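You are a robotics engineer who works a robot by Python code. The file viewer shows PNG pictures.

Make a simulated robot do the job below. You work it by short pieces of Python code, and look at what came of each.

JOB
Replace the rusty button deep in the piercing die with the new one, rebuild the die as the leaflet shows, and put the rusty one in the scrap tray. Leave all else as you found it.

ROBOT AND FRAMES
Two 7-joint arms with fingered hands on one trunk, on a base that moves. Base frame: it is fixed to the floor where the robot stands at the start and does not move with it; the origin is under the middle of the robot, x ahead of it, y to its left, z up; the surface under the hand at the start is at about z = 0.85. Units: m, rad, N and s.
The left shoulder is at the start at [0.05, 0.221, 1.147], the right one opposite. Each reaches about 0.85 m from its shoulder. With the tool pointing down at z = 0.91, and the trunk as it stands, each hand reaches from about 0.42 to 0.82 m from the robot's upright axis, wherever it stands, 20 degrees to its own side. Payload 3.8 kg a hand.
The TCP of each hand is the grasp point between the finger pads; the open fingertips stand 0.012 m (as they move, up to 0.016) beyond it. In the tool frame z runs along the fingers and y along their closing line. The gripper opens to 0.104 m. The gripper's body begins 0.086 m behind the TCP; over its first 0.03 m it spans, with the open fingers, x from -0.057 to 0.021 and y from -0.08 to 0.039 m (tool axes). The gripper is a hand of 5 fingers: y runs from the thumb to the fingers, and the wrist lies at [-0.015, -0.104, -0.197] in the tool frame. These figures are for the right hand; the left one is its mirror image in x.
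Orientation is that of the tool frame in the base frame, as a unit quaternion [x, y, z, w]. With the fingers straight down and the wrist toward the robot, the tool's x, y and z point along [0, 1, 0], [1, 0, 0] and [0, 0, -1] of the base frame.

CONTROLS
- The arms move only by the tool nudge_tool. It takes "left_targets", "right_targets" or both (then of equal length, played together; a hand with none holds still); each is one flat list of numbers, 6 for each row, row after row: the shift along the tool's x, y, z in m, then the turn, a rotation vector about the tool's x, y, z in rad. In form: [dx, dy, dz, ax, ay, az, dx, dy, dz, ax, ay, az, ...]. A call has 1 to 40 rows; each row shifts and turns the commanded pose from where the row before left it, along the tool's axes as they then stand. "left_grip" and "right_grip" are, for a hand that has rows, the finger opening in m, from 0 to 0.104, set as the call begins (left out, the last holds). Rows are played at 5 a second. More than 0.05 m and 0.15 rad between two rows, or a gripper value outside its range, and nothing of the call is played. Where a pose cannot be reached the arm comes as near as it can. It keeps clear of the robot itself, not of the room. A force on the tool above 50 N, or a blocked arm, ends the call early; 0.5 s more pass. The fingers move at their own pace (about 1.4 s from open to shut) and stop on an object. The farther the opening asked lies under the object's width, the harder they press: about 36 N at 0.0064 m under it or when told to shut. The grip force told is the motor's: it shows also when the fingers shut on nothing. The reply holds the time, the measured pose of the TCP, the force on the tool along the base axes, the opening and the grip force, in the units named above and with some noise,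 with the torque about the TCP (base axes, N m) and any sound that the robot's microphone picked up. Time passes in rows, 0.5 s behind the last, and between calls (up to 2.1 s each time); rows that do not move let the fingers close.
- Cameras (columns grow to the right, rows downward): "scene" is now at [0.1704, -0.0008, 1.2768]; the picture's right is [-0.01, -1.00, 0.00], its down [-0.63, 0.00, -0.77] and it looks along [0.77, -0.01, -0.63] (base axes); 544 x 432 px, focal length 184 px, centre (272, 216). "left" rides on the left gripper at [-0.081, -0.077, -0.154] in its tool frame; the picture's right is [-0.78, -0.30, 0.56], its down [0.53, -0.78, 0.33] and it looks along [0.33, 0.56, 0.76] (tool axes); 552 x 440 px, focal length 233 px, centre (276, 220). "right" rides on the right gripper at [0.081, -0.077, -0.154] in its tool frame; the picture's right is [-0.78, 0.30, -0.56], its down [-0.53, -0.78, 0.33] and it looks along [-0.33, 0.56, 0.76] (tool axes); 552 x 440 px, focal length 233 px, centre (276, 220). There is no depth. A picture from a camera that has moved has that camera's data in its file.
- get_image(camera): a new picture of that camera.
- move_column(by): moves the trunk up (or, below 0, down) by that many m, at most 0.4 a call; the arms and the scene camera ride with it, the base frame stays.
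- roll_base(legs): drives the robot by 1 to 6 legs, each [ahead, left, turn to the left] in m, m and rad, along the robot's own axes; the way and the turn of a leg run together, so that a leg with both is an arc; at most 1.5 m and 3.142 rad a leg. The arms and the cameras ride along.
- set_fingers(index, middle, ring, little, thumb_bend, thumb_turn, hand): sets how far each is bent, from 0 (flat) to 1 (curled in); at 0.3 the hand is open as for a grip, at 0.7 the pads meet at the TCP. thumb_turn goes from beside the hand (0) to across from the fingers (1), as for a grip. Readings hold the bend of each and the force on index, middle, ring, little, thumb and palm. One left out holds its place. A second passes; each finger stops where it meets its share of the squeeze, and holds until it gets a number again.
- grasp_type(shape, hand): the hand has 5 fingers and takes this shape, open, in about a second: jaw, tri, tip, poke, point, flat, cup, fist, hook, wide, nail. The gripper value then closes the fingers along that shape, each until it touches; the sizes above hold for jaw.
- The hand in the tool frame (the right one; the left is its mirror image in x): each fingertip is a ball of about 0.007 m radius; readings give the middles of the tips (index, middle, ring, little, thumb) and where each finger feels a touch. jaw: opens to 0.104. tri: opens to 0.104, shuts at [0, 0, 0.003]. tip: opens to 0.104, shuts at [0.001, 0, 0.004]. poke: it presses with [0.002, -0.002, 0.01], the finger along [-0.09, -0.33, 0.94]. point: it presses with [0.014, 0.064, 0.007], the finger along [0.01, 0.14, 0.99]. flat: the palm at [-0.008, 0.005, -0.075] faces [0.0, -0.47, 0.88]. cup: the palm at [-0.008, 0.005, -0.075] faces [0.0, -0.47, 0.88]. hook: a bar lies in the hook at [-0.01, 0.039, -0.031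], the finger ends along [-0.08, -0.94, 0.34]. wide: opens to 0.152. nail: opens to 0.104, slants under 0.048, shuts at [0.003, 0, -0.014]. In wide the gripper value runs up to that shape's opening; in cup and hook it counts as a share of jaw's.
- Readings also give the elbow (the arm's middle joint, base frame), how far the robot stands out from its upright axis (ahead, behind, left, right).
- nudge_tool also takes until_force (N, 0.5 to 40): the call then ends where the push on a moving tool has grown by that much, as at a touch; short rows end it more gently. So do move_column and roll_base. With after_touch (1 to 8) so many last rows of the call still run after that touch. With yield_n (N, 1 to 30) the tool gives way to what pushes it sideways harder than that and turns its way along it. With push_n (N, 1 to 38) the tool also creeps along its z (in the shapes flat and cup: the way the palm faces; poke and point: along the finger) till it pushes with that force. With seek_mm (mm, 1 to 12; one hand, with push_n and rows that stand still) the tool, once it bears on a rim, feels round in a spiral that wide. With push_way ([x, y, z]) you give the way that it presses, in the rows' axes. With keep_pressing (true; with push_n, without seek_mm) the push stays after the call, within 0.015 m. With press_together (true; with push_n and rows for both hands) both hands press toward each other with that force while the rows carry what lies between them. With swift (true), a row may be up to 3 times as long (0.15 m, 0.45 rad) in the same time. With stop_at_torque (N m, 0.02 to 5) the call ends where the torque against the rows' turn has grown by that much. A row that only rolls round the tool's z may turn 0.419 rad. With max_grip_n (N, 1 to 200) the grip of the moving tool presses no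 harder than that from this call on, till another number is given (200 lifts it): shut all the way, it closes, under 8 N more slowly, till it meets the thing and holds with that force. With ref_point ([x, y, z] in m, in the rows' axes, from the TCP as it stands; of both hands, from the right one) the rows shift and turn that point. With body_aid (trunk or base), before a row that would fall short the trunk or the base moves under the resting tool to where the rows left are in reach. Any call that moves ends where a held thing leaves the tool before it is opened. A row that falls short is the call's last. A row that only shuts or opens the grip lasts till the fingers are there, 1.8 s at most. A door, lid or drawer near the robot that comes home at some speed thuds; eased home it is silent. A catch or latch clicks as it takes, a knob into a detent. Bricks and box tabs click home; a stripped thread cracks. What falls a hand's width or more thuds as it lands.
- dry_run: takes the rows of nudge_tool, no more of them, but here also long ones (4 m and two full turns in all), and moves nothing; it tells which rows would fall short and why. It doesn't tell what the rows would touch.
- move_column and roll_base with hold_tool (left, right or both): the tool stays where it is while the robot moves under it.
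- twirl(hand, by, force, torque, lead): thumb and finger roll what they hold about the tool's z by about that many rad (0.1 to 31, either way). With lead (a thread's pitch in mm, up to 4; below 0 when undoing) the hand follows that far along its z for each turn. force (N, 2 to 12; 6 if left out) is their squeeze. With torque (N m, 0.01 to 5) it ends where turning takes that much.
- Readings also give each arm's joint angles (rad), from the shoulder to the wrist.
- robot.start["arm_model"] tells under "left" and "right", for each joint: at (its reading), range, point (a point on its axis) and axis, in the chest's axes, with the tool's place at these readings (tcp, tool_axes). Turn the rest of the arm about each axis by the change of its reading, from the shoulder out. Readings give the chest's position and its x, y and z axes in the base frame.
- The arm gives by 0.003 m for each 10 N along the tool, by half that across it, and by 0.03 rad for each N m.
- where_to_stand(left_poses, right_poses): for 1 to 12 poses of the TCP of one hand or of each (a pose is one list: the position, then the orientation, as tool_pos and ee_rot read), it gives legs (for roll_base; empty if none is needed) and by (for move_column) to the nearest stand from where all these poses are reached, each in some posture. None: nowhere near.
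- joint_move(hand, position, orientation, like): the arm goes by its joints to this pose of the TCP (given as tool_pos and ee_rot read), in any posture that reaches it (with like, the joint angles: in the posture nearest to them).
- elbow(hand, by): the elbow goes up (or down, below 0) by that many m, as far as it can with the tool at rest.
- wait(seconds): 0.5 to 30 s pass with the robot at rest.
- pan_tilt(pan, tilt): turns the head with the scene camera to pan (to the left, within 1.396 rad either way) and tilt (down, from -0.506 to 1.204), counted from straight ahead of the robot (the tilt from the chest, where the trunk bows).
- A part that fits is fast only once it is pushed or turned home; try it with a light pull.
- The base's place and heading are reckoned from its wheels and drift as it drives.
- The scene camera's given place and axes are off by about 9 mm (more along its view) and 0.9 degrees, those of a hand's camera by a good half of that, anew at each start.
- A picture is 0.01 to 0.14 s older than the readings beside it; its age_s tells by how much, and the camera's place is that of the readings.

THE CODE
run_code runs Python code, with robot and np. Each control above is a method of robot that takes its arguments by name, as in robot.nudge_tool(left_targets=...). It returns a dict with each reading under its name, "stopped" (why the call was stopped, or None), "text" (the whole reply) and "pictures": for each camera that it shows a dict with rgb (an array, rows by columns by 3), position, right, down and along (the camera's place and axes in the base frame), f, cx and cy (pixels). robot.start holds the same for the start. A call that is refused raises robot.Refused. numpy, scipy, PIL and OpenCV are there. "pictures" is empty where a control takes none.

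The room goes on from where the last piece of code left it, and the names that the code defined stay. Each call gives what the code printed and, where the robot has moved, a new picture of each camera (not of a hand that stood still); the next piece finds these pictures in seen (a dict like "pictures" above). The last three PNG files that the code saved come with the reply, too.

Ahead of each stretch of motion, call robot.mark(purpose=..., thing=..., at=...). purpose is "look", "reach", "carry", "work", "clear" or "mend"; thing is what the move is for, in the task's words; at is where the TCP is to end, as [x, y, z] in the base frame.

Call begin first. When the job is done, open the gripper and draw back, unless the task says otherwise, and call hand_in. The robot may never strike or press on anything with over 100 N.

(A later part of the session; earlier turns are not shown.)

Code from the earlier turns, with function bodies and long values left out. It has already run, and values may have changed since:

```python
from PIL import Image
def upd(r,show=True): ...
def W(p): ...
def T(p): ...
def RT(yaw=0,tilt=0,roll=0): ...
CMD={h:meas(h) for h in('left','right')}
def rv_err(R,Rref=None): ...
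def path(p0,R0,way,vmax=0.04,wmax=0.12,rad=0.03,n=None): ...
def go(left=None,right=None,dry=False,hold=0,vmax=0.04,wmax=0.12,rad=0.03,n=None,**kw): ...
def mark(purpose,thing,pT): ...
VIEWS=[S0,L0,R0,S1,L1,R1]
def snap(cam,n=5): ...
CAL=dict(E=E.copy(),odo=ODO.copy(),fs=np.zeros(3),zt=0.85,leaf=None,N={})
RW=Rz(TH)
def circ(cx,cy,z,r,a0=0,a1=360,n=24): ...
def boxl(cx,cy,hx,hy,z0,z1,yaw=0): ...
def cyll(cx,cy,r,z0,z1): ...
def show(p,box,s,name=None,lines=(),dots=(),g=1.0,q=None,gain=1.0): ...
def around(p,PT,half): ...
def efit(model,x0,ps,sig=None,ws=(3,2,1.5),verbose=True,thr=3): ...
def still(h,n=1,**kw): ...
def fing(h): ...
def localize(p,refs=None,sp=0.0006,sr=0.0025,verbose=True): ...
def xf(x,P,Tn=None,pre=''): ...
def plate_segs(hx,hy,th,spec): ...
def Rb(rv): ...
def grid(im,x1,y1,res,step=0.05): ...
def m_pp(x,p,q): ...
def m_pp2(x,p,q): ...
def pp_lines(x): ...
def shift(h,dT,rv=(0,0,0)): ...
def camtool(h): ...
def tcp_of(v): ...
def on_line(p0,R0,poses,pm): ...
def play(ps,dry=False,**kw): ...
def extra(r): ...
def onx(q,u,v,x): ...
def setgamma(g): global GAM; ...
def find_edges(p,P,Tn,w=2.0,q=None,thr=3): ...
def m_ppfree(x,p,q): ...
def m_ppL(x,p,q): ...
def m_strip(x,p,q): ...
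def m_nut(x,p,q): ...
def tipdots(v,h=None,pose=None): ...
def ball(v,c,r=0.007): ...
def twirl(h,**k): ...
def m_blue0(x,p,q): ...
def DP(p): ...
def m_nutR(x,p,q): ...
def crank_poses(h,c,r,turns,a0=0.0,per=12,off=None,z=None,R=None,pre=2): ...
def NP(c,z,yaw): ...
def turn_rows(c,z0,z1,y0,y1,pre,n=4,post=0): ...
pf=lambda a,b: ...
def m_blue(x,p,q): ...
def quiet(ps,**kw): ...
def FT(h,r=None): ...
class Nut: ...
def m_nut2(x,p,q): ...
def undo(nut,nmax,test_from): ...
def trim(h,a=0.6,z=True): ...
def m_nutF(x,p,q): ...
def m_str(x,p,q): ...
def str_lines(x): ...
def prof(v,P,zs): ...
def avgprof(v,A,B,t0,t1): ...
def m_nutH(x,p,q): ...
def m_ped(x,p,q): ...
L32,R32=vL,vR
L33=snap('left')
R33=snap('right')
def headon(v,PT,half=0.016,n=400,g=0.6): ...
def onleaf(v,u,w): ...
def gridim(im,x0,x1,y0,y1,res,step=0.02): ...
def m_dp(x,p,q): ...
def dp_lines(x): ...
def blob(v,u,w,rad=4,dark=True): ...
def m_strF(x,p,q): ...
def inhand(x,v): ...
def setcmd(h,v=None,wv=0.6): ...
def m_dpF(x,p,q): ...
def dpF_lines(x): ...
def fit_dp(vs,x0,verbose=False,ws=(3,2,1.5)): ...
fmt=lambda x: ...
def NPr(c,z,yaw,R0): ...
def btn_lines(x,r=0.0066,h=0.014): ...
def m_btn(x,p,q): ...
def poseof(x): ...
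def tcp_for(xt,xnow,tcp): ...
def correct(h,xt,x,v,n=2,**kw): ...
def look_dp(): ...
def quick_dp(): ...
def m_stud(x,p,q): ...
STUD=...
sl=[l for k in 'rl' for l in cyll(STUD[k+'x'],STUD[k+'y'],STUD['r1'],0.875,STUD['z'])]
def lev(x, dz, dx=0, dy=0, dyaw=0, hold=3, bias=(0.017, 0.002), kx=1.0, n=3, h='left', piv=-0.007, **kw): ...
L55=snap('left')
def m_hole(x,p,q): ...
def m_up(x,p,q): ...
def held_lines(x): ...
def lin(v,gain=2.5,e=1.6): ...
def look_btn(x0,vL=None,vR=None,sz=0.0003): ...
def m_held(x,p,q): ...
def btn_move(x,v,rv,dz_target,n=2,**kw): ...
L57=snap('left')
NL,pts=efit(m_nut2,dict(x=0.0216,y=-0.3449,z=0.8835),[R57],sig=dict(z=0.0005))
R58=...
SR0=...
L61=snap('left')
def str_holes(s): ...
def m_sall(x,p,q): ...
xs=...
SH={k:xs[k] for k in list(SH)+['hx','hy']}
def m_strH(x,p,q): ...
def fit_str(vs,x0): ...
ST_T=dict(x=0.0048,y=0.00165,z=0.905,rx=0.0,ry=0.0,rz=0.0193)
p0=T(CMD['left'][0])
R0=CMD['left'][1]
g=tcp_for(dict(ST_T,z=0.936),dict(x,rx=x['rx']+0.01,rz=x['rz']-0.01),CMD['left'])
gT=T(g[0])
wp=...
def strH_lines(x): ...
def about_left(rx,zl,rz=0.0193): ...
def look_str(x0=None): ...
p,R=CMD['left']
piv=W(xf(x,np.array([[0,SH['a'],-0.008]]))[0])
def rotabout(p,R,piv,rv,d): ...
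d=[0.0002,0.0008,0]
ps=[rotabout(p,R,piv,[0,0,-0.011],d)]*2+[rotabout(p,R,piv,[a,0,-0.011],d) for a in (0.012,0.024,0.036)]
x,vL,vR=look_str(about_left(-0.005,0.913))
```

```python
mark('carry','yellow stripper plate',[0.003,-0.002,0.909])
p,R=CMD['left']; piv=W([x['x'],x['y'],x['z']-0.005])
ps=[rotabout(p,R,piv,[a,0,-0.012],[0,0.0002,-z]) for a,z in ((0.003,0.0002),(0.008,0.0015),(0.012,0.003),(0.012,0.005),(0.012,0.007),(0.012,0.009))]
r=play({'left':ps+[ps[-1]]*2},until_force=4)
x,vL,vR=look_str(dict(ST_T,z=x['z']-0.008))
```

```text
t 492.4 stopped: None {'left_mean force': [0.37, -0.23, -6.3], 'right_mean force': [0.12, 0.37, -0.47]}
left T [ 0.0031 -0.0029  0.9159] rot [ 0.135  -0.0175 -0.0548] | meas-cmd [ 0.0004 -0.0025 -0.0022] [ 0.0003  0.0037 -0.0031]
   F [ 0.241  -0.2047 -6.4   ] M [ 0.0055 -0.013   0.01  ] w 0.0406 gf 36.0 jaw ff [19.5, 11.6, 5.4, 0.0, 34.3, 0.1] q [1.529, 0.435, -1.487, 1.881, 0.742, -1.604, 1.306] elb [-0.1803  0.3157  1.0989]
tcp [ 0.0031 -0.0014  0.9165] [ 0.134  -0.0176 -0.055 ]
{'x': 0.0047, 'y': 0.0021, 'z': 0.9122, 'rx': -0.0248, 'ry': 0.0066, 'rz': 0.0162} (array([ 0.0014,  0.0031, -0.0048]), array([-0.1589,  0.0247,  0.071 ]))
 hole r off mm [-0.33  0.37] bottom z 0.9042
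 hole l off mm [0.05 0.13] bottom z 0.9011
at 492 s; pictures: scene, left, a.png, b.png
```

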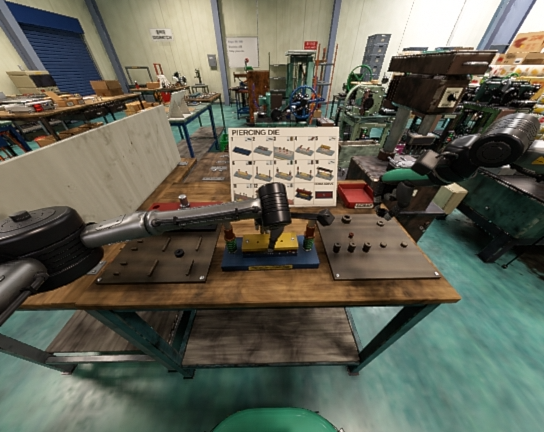

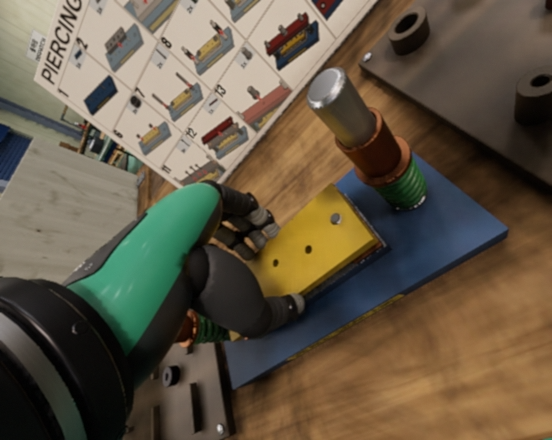

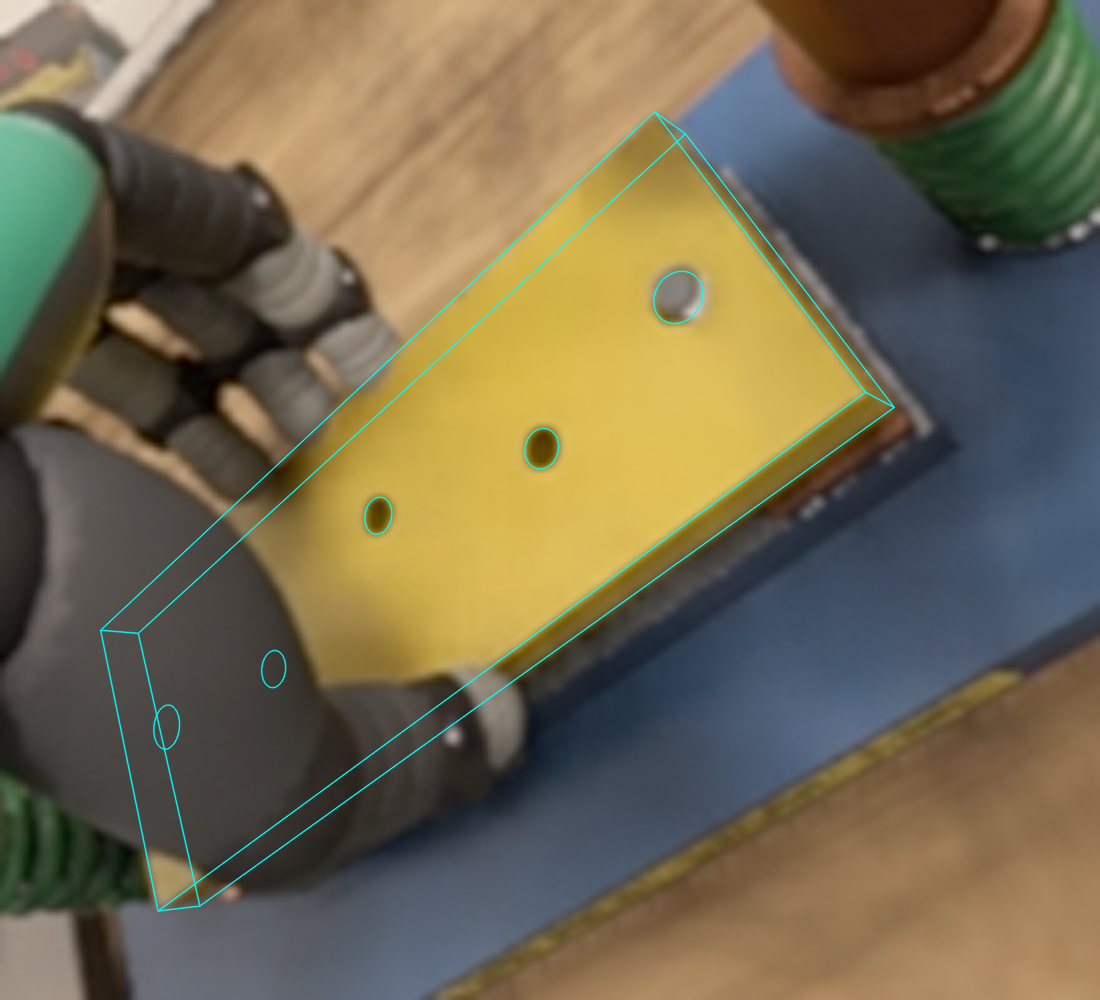

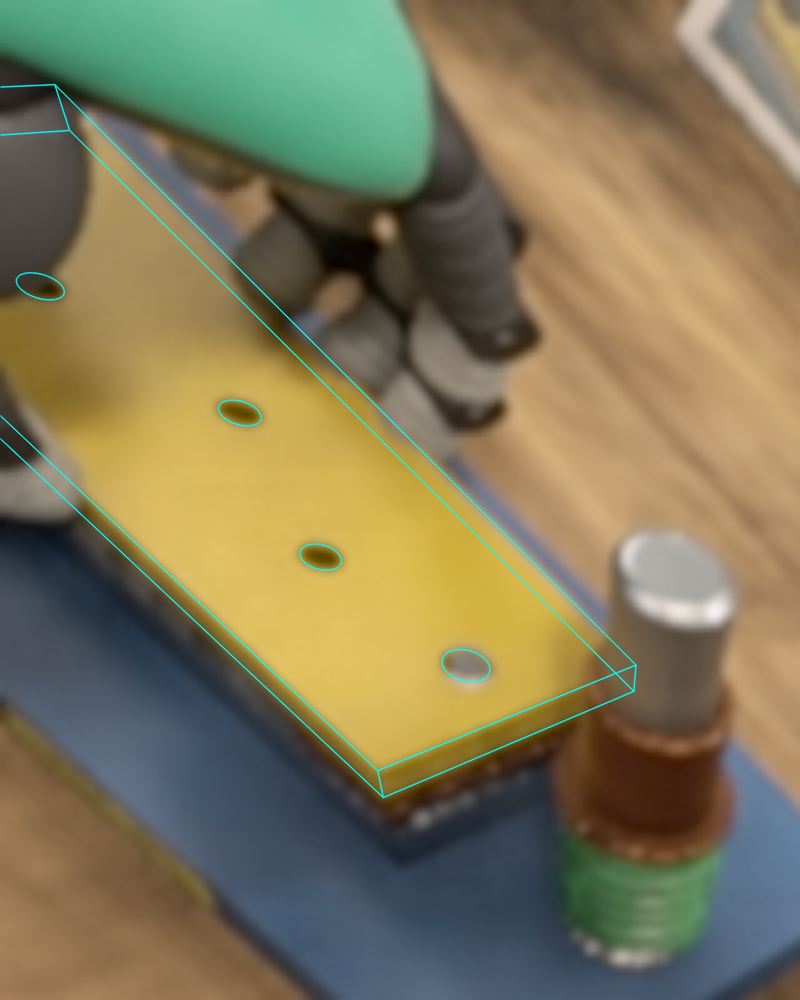

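```python
p,R=CMD['left']; piv=W([x['x'],x['y'],x['z']-0.005])
ps=[rotabout(p,R,piv,[a,0,0.002],[0,-0.0001,-z]) for a,z in ((0.004,0.002),(0.008,0.004),(0.01,0.006),(0.01,0.0075),(0.01,0.009),(0.01,0.010))]
r=play({'left':ps},until_force=6)
x,vL,vR=look_str(dict(ST_T,z=0.9055))
```

```text
t 493.8 stopped: None {}
left T [ 0.0037 -0.0019  0.9095] rot [ 0.1461 -0.0196 -0.0548] | meas-cmd [ 0.0009 -0.0013  0.0014] [ 0.0013  0.0013 -0.0051]
   F [ 0.0373  0.0928 -2.4   ] M [ 0.0427 -0.0279 -0.01  ] w 0.0406 gf 36.2 jaw ff [19.2, 11.2, 8.5, 0.0, 34.7, 0.1] q [1.52, 0.426, -1.499, 1.873, 0.726, -1.604, 1.309] elb [-0.1799  0.3117  1.0961]
tcp [ 0.003  -0.0019  0.9093] [ 0.1447 -0.0188 -0.0541]
{'x': 0.0047, 'y': 0.0017, 'z': 0.905, 'rx': 0.0004, 'ry': 0.0068, 'rz': 0.0169} (array([ 0.0014,  0.003 , -0.0048]), array([-0.1443,  0.0269,  0.0705]))
 hole r off mm [-0.33  0.15] bottom z 0.8955
 hole l off mm [-0.03 -0.06] bottom z 0.8956
at 494 s; pictures: scene, left, a.png, b.png
```

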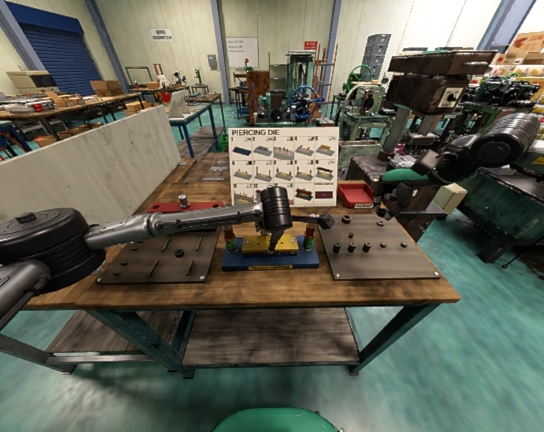

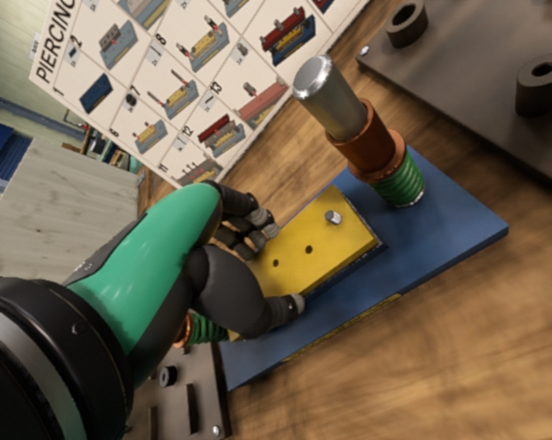

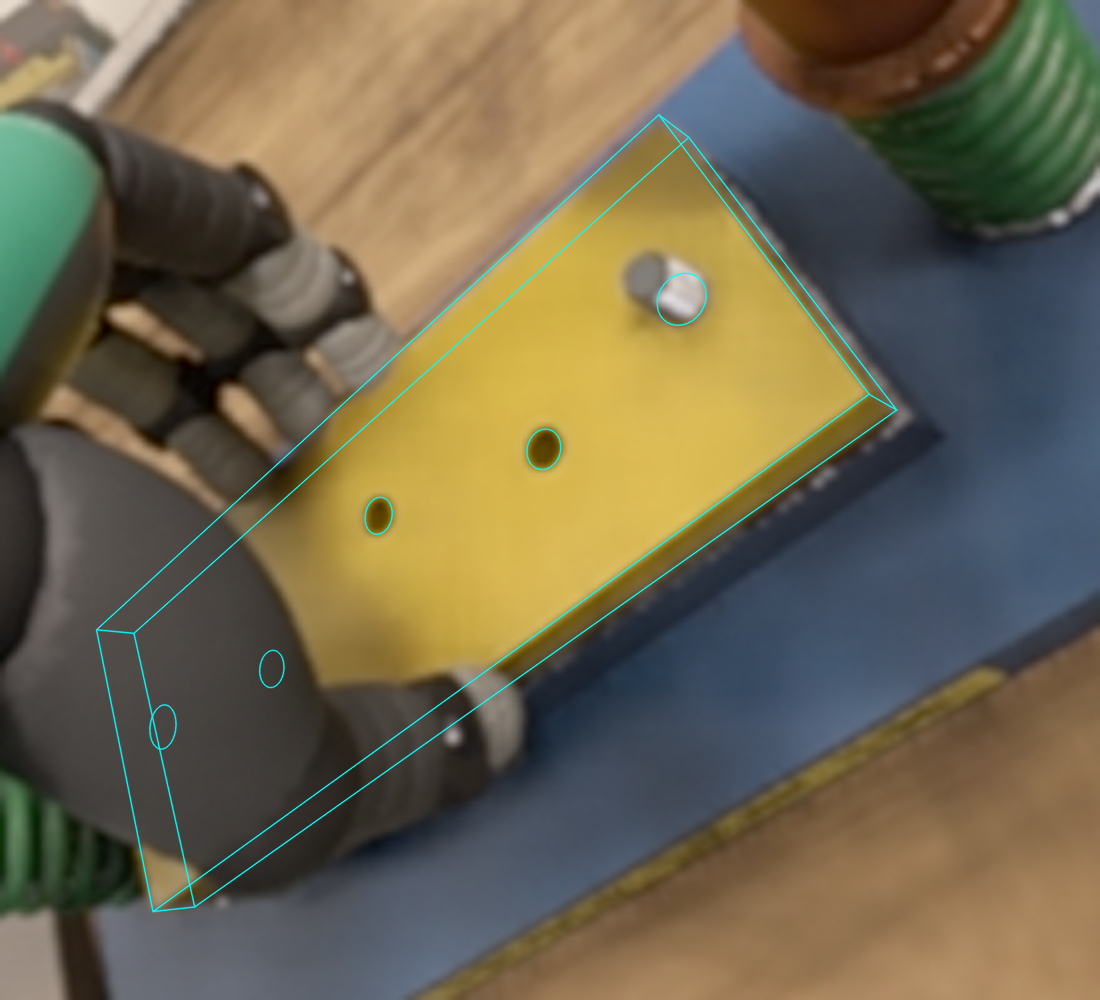

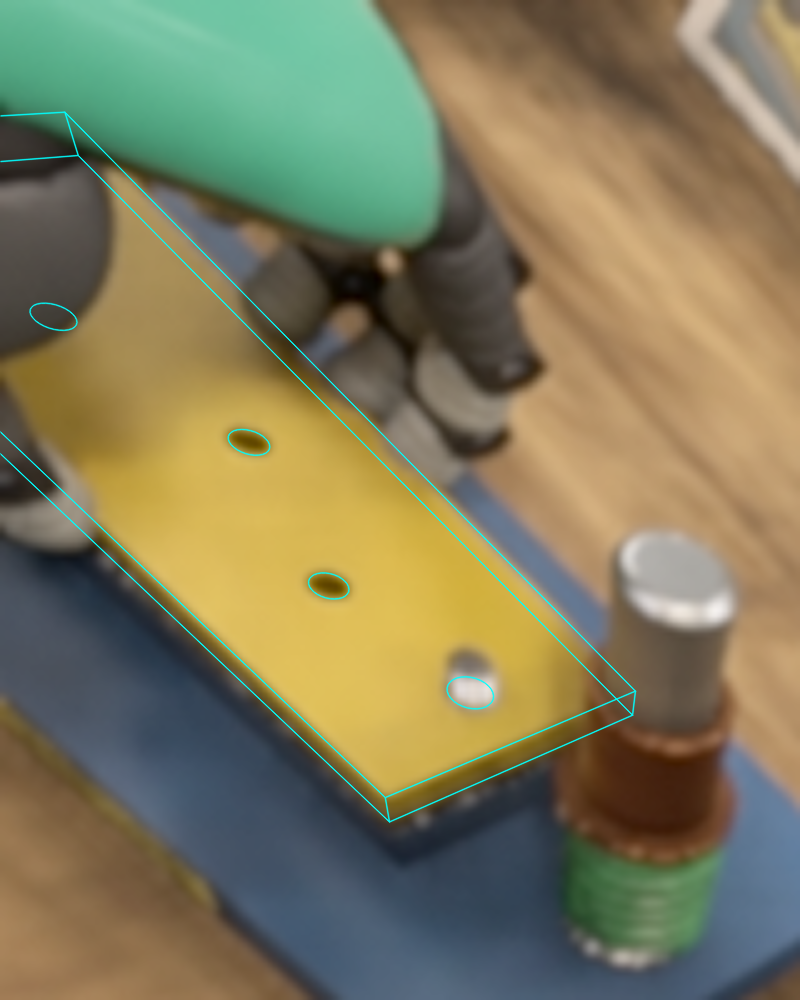

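```python
mark('clear','yellow stripper plate',[0.004,0.04,1.034])
CMD['left']=tcp_of(vL); p0=T(CMD['left'][0]); R0=CMD['left'][1]
wp=[(W([p0[0],p0[1],0.935]),R0),NP((0.004,0.005),1.005,-0.04),NP((0.004,0.05),1.034,-0.04)]
ps=[CMD['left']]*3+path(*CMD['left'],wp,vmax=0.04,wmax=0.08,rad=0.02)
r=play({'left':ps},left_grip=0.068)
mark('reach','right knurled nut',[-0.003,0.268,0.875])
r=go(left=[NP((0.0,0.20),1.034,-0.08),NP((-0.003,0.268),0.95,-0.1)],rad=0.04)
upd(robot.grasp_type(shape='tip',hand='left'),show=False)
r=go(left=[NP((-0.003,0.268),0.897,-0.1)],left_grip=0.036,vmax=0.02)
L62=snap('left'); R62=snap('right'); localize(L62); localize(R62); print(T(tcp_of(L62)[0]),rv_err(tcp_of(L62)[1])); fing('left')
NR,pts=efit(m_nut2,dict(x=-0.003,y=0.268,z=0.8732),[L62],sig=dict(z=0.0003))
show(L62,(220,215,330,325),8,'a.png',g=0.6,lines=cyll(NR['x'],NR['y'],0.01185,NR['z']-0.01118,NR['z']),dots=pts[0])
show(R62,(0,0,160,200),5,'b.png',g=0.7,lines=strH_lines(ST_T))
```

```text
t 497.5 stopped: None {}
left T [0.0025 0.0508 1.0309] rot [ 0.0039 -0.0022 -0.037 ] | meas-cmd [-0.0015  0.0008 -0.0031] [ 0.0039 -0.0023  0.003 ]
   F [-0.5385  0.001   0.2   ] M [ 0.0259 -0.0428  0.01  ] w 0.0696 gf 0.2 jaw ff [0.0, 0.1, 0.0, 0.1, 0.0, 0.0] q [1.641, 0.641, -1.25, 1.988, 1.007, -1.641, 1.197] elb [-0.1976  0.3673  1.1373]
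t 500.3 stopped: None {}
left T [-0.0028  0.2675  0.9456] rot [-0.0044 -0.0006 -0.1014] | meas-cmd [ 0.0002 -0.0005 -0.0044] [-0.0045 -0.0004 -0.0014]
   F [-1.0216 -0.1281  0.2   ] M [0.0037 0.0093 0.02  ] w 0.0696 gf 0.1 jaw ff [0.0, 0.1, 0.1, 0.0, 0.0, 0.0] q [1.347, 1.354, -1.203, 2.124, 1.096, -1.115, 0.744] elb [-0.3661  0.4984  1.1285]
t 502.9 stopped: None {}
left T [-0.0027  0.2691  0.8939] rot [-0.0044 -0.0006 -0.1014] | meas-cmd [ 0.0003  0.0011 -0.0031] [-0.0045 -0.0004 -0.0014]
   F [-0.2794 -0.4266  0.3   ] M [-0.0464  0.0187 -0.01  ] w 0.0321 gf 0.1 tip ff [0.0, 0.1, 0.0, 0.0, 0.1, 0.1] q [1.248, 1.344, -1.255, 2.101, 0.976, -1.007, 0.792] elb [-0.3642  0.4957  1.1202]
loc left 209 31 dpos [ 0.0002 -0.0015  0.0009] drot [-0.0001 -0.0005 -0.0003] rms 0.6
loc right 574 770 dpos [0.0002 0.0013 0.0007] drot [-0.0018  0.0006 -0.    ] rms 0.41
[-0.0019  0.2669  0.8939] [-0.0046 -0.0024 -0.1009]
tips [[-0.0006, 0.0181, 0.0024], [0.0088, -0.004, -0.0479], [0.0248, -0.0067, -0.0553], [0.0364, -0.0088, -0.0631], [0.0002, -0.0198, 0.0022]] touch None bend [0.62, 0.94, 0.96, 0.97, 0.57, 1.0]
edges [(30, 30)] med px 0.24 {'x': (-6e-05, 0.00017), 'y': (0.26685, 0.00016), 'z': (0.87348, 0.00029)}
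at 503 s; pictures: scene, left, a.png, b.png
```

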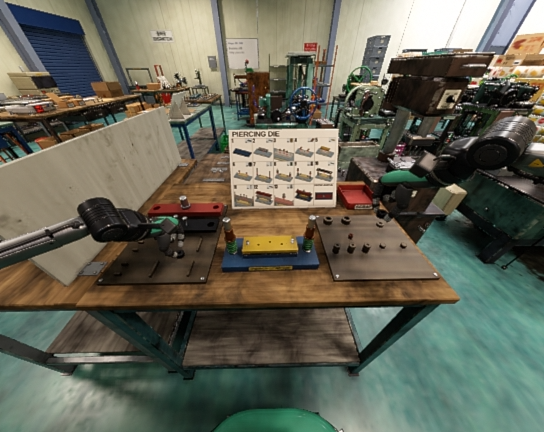

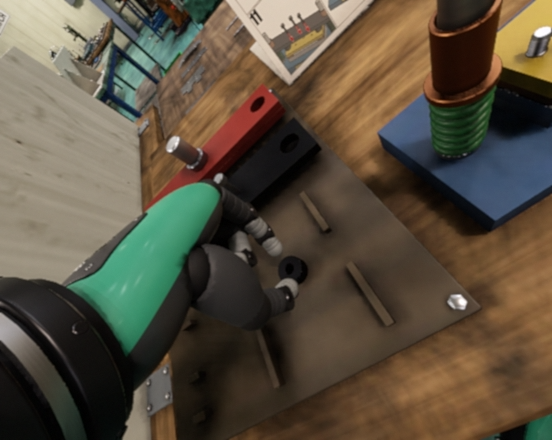

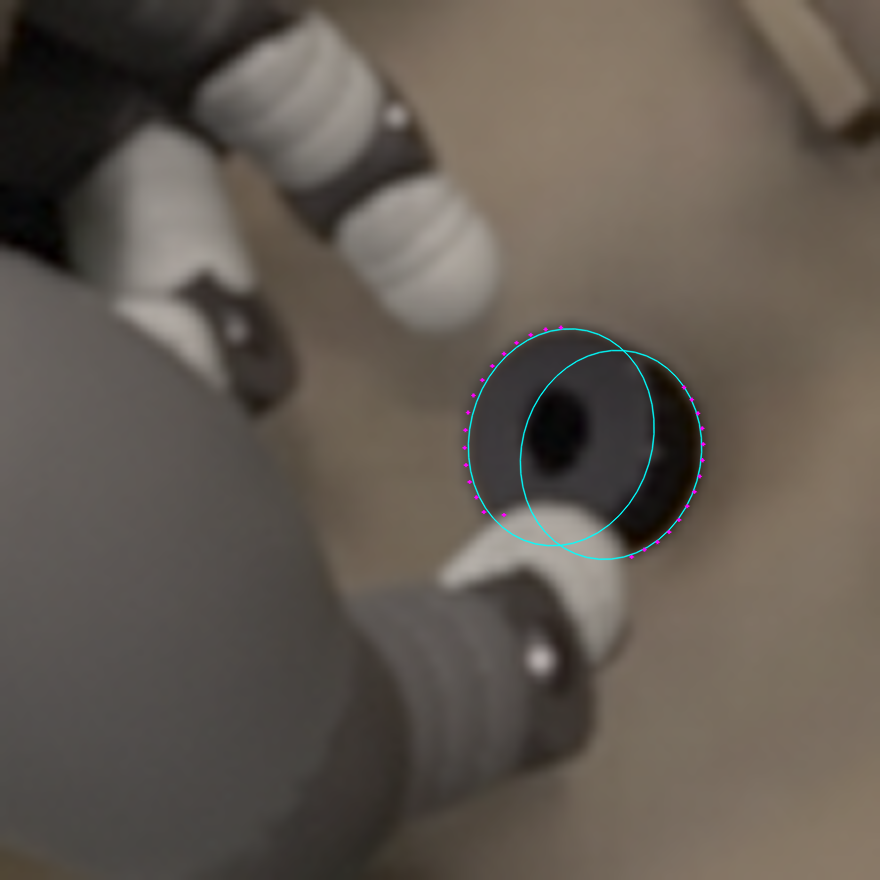

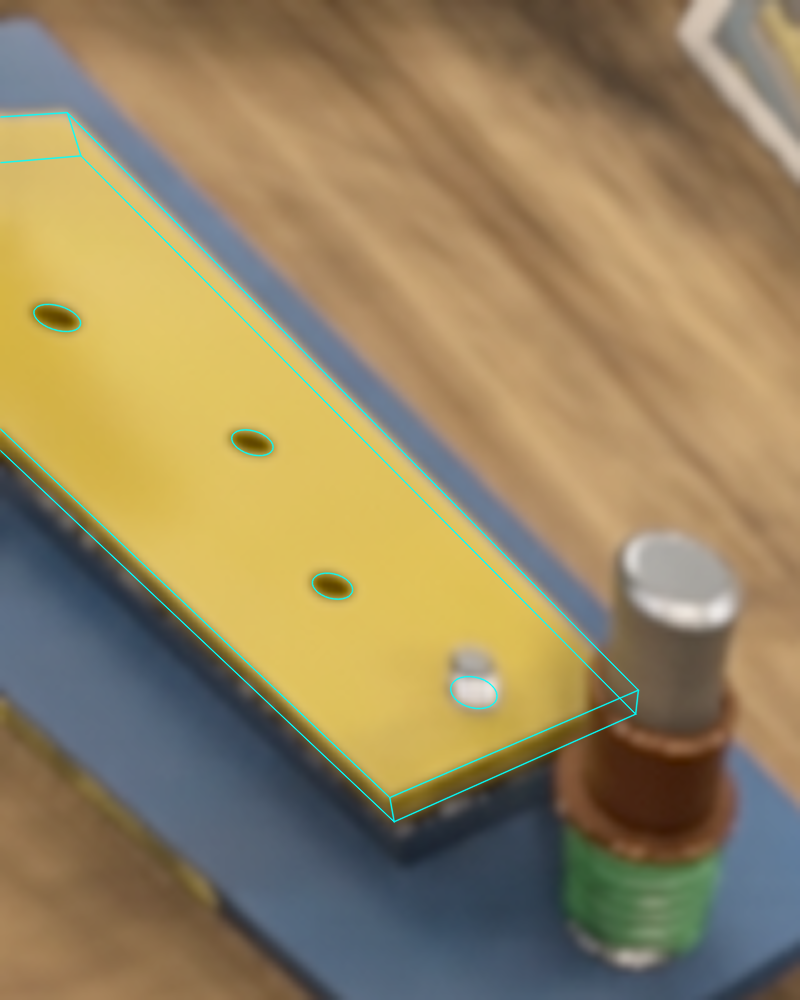

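```python
CMD['left']=tcp_of(L62)
tg=np.array([NR['x'],NR['y']])
r=play({'left':[NP(tg,z,-0.1) for z in (0.891,0.887,0.882,0.878,0.876,0.8745)]},until_force=2,left_grip=0.039)
fing('left')
L63=snap('left'); localize(L63); p,R=tcp_of(L63); print(T(p),rv_err(R))
x,pts=efit(m_nut2,dict(x=NR['x'],y=NR['y'],z=NR['z']),[L63],sig=dict(z=0.0003)); print('nut in tool',R.T@(W([x['x'],x['y'],x['z']])-p))
show(L63,(220,215,330,325),8,'a.png',g=0.6,lines=cyll(NR['x'],NR['y'],0.01185,NR['z']-0.01118,NR['z']),dots=pts[0])
```

```text
t 504.4 stopped: None {}
left T [0.0004 0.2677 0.8754] rot [ 0.0044  0.0006 -0.1014] | meas-cmd [0.0005 0.0008 0.0009] [ 0.0045  0.0004 -0.0014]
   F [0.1876 1.0024 0.3   ] M [-0.0205 -0.0241 -0.01  ] w 0.0375 gf 0.0 tip ff [0.0, 0.0, 0.0, 0.0, 0.1, 0.0] q [1.215, 1.323, -1.272, 2.082, 0.922, -0.983, 0.812] elb [-0.3596  0.4948  1.1089]
tips [[0.0003, 0.025, 0.0042], [0.009, -0.0043, -0.0475], [0.0248, -0.0067, -0.0553], [0.0358, -0.0074, -0.062], [-0.0003, -0.0274, 0.0031]] touch None bend [0.54, 0.93, 0.95, 0.96, 0.56, 1.0]
loc left 188 15 dpos [-0.0005 -0.0018 -0.0009] drot [ 0.0017 -0.0007 -0.0007] rms 0.61
[0.0001 0.2665 0.8748] [ 0.0033 -0.0019 -0.102 ]
edges [(30, 30)] med px 0.22 {'x': (-0.00027, 0.00017), 'y': (0.26682, 0.00016), 'z': (0.87382, 0.00029)}
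nut in tool [ 0.0003 -0.0004  0.0009]
at 504 s; pictures: scene, left, a.png
```

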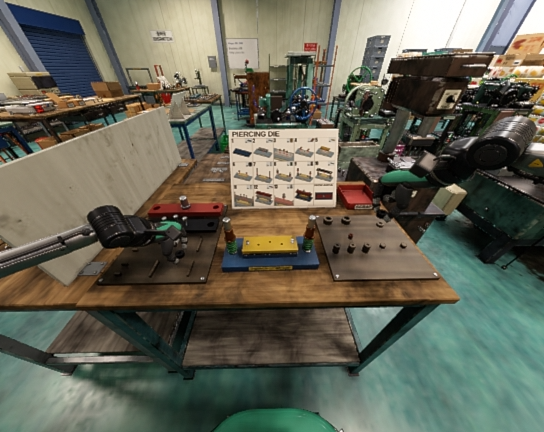

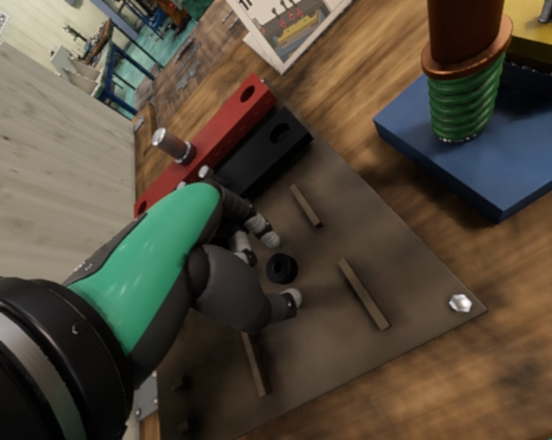

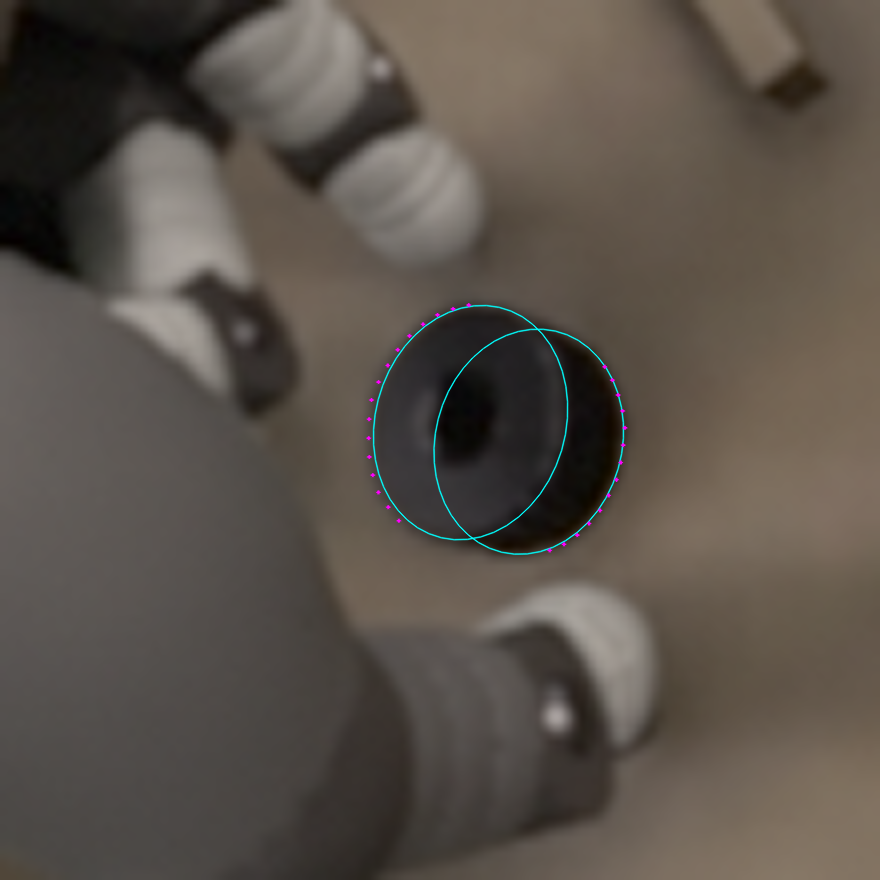

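```python
r=still('left',3,left_grip=0.0,max_grip_n=10); fing('left')
L64=snap('left'); localize(L64,verbose=False)
mark('carry','right knurled nut',[-0.005,0.288,1.02])
CMD['left']=tcp_of(L64); p0=T(CMD['left'][0])
r=go(left=[NP(p0[:2],0.915,-0.1),NP((-0.005,0.288),1.02,-0.3)],rad=0.03,vmax=0.035); fing('left')
L65=snap('left'); localize(L65); R65=snap('right'); localize(R65)
Image.fromarray(np.hstack([show(v,(248,238,308,298),9,g=0.45) for v in (L63,L64,L65)])).save('a.png')
show(L65,(400,40,552,200),6,'b.png',g=0.7,lines=strH_lines(ST_T)+sl)
```

```text
t 506.3 stopped: None {'left_mean force': [0.04, 0.04, -0.23], 'right_mean force': [0.07, -0.14, -0.51]}
left T [0.0005 0.2675 0.8755] rot [ 0.0039 -0.0022 -0.1014] | meas-cmd [0.0005 0.0007 0.001 ] [ 0.0038 -0.0024 -0.0014]
   F [ 1.0579 -0.3177 -0.6   ] M [-0.0037 -0.0093 -0.03  ] w 0.0181 gf 9.9 tip ff [9.3, 0.1, 0.0, 0.1, 9.3, 0.0] q [1.215, 1.323, -1.272, 2.082, 0.922, -0.983, 0.813] elb [-0.3596  0.4948  1.1089]
tips [[0.0002, 0.0163, 0.0039], [0.0094, -0.0022, -0.0549], [0.0246, -0.0067, -0.0631], [0.0375, -0.0069, -0.0684], [0.0003, -0.0159, 0.0018]] touch [[-0.0011, 0.0117, 0.0043], None, None, None, [-0.0005, -0.0098, 0.0033]] bend [0.62, 0.98, 1.0, 1.0, 0.63, 1.0]
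t 508.0 stopped: None {}
left T [-0.0066  0.2877  1.0206] rot [-0.0017  0.0061 -0.2989] | meas-cmd [-0.0016 -0.0003  0.0006] [-0.0008  0.0063  0.0011]
   F [1.2071 0.0534 0.1   ] M [-0.0093  0.0037  0.04  ] w 0.0181 gf 10.1 tip ff [9.3, 0.0, 0.0, 0.0, 9.2, 0.0] q [1.408, 1.395, -1.044, 2.04, 1.414, -1.196, 0.361] elb [-0.3765  0.4983  1.1448]
tips [[0.0002, 0.0163, 0.0039], [0.0082, -0.0017, -0.0587], [0.025, -0.0059, -0.0648], [0.0376, -0.0053, -0.0696], [0.0003, -0.0159, 0.0018]] touch [[-0.0012, 0.0123, 0.0046], None, None, None, [-0.0003, -0.0102, 0.0025]] bend [0.62, 1.0, 1.0, 1.0, 0.63, 1.0]
loc left 588 472 dpos [ 0.0008 -0.0021 -0.0001] drot [-0.001  -0.0006  0.0014] rms 0.44
loc right 574 770 dpos [0.0002 0.0013 0.0007] drot [-0.0018  0.0006 -0.    ] rms 0.41
at 508 s; pictures: scene, left, a.png, b.png
```

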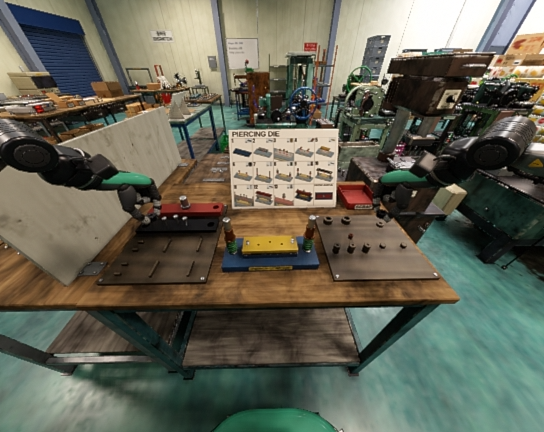

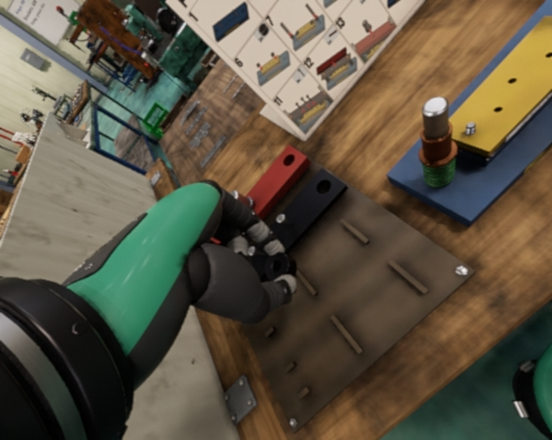

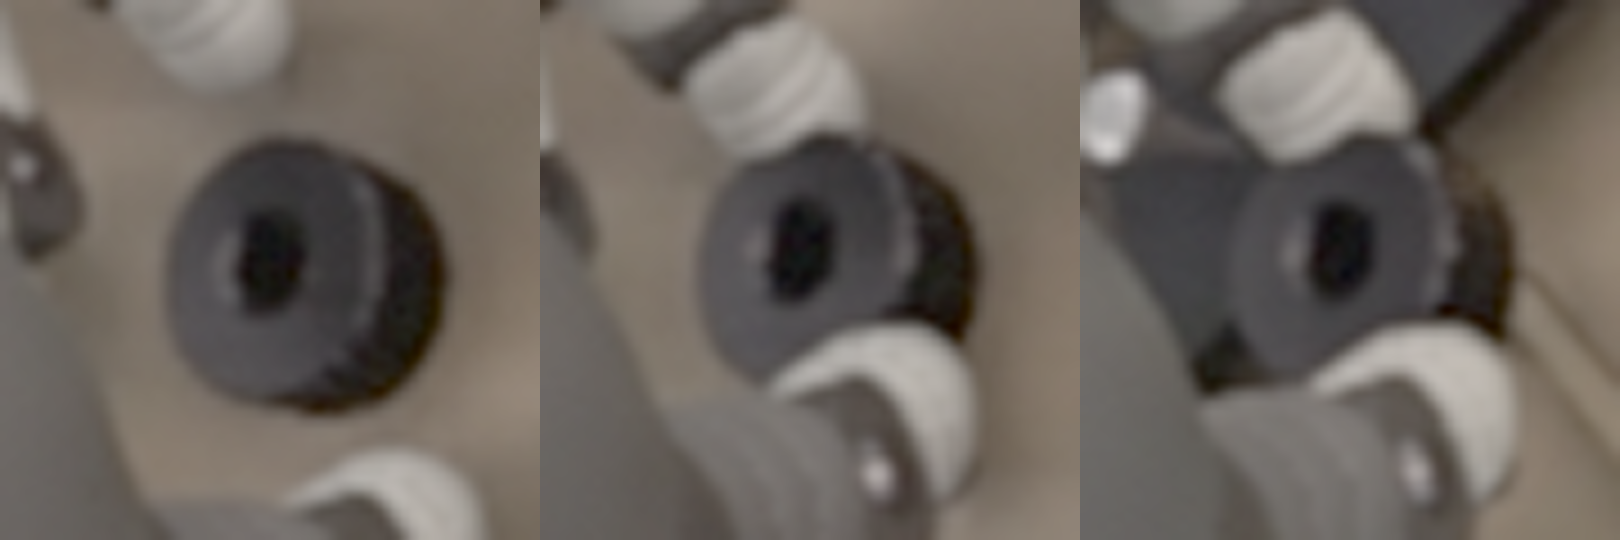

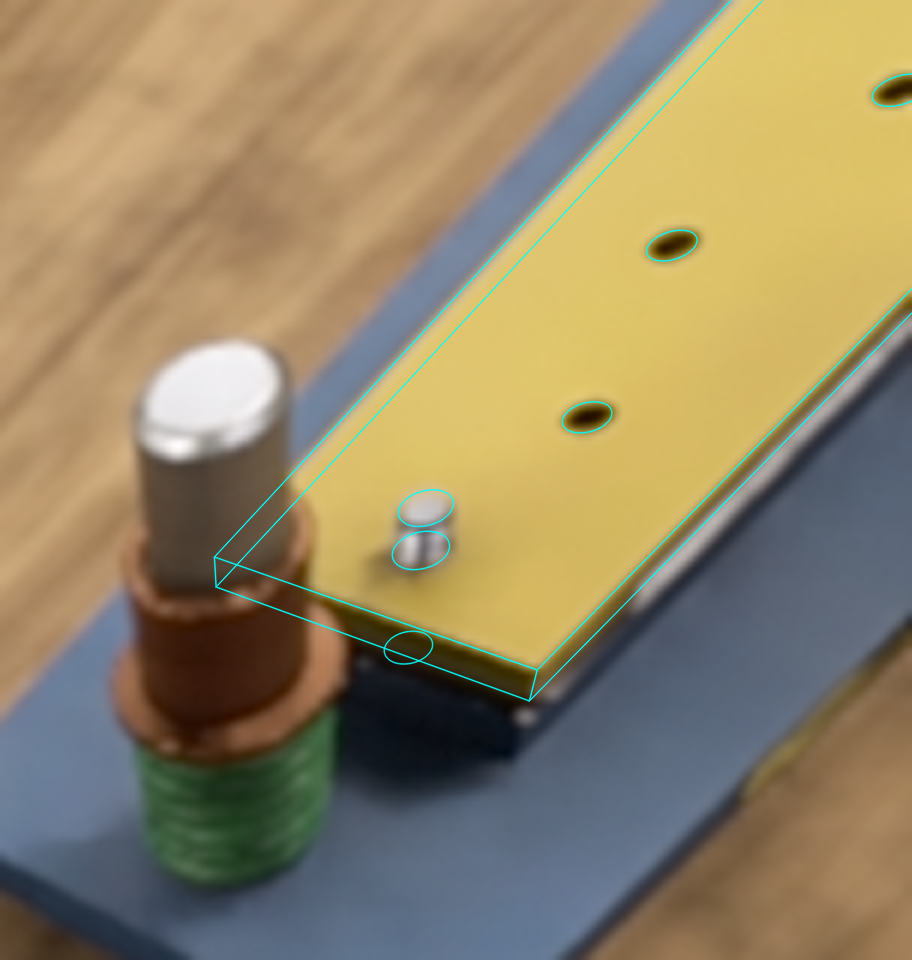

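```python
for i in (62,63,64):
    if id(VIEWS[i]) not in CAL['N']: localize(VIEWS[i])
def m_nutT(x,p,q):
    o=T(q['position']); a=np.degrees(np.arctan2(o[1]-x['y'],o[0]-x['x']))
    return [circ(x['x'],x['y'],x['z'],0.01185,a+100,a+260,20),circ(x['x'],x['y'],x['z']-0.01118,0.01185,a-70,a+70,18)]
NS0,pts=efit(m_nutT,dict(x=STUD['lx'],y=STUD['ly'],z=0.918),[VIEWS[62]],sig=dict(x=1e-3,y=1e-3))
NS1,pts1=efit(m_nutT,dict(x=STUD['lx'],y=STUD['ly'],z=0.918),[VIEWS[62]],sig=dict(x=1e-5,y=1e-5))
nl=lambda x:cyll(x['x'],x['y'],0.01185,x['z']-0.01118,x['z'])
show(VIEWS[62],around(VIEWS[62],[0.0035,0.065,0.915],30),12,'b.png',g=0.6,lines=nl(NS1),dots=pts1[0])
p,R=tcp_of(R58); xh,pts=efit(m_nutH,dict(x=NL['x'],y=NL['y'],z=0.884),[R58],sig=dict(x=.002,y=.002,z=1e-5)); NT=R.T@(W([xh['x'],xh['y'],xh['z']])-p); print('nut top in tool',NT)
Rg=RT(0.68); g=W([STUD['lx'],STUD['ly'],0.933])-Rg@NT; gT=T(g); print(gT)
mark('carry','left knurled nut',[gT[0],gT[1],0.923])
CMD['right']=tcp_of(R65)
wp=[NP((0.0,-0.17),1.032,0.38),NP((0.002,0.0),1.032,0.55),NP((gT[0],gT[1]-0.004),0.985,0.66),NP(gT[:2],gT[2],0.68)]
go(right=wp,dry=True)
r=go(right=wp,rad=0.03,vmax=0.03)
fing('right')
R66=snap('right',8); L66=snap('left',8); localize(R66); localize(L66); p,R=tcp_of(R66); print(T(p),rv_err(R))
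c=T(p+R@NT); xn=dict(x=c[0],y=c[1],z=c[2]); print(c)
a=[show(R66,(243,238,303,298),10,g=0.5,lines=L) for L in ([],sl+nl(xn))]
b=[show(L66,around(L66,[0.0035,0.065,0.922],30),10,g=0.5,lines=L) for L in ([],sl+nl(xn))]
Image.fromarray(np.vstack([np.hstack(a),np.hstack(b)])).save('a.png')
```

```text
edges [(38, 38)] med px 0.1 {'x': (0.00268, 0.00035), 'y': (0.06651, 0.00056), 'z': (0.91987, 0.00084)}
edges [(38, 38)] med px 0.15 {'x': (0.00355, 1e-05), 'y': (0.06528, 1e-05), 'z': (0.918, 0.00012)}
edges [(25, 30)] med px 0.13 {'x': (0.02584, 0.00012), 'y': (-0.34465, 0.0001), 'z': (0.884, 1e-05)}
nut top in tool [-0.0006  0.0046  0.001 ]
[-0.0004  0.0628  0.934 ]
12 rows: every row is in reach
t 511.5 stopped: None {}
right T [0.0016 0.064  0.9333] rot [-0.0028  0.0005  0.6771] | meas-cmd [ 0.002   0.0012 -0.0007] [-0.0028 -0.0004 -0.0029]
   F [ 0.5738 -0.9853 -0.7   ] M [-0.0167 -0.0148  0.03  ] w 0.0173 gf 9.9 tip ff [9.4, 0.1, 0.0, 0.1, 9.4, 0.1] q [1.644, 0.45, -1.536, 1.785, -2.056, 1.091, -2.388] elb [-0.1739 -0.3257  1.1289]
tips [[0.0, 0.0158, 0.0044], [-0.008, -0.0018, -0.0592], [-0.0248, -0.0038, -0.067], [-0.0372, -0.0052, -0.0707], [0.0004, -0.017, 0.0028]] touch [[-0.0004, 0.0116, 0.0038], None, None, None, [0.0, -0.0112, 0.0031]] bend [0.63, 1.0, 1.0, 1.0, 0.65, 1.0]
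loc right 117 389 dpos [ 0.0011 -0.0017  0.0005] drot [-0.0002 -0.0002  0.0002] rms 0.59
loc left 318 471 dpos [ 0.0008 -0.002  -0.0001] drot [-0.0009 -0.0005  0.0014] rms 0.5
[0.0002 0.0625 0.9348] [-0.003   0.0007  0.6799]
[0.0041 0.065  0.9339]
at 512 s; pictures: scene, right, b.png, a.png
```

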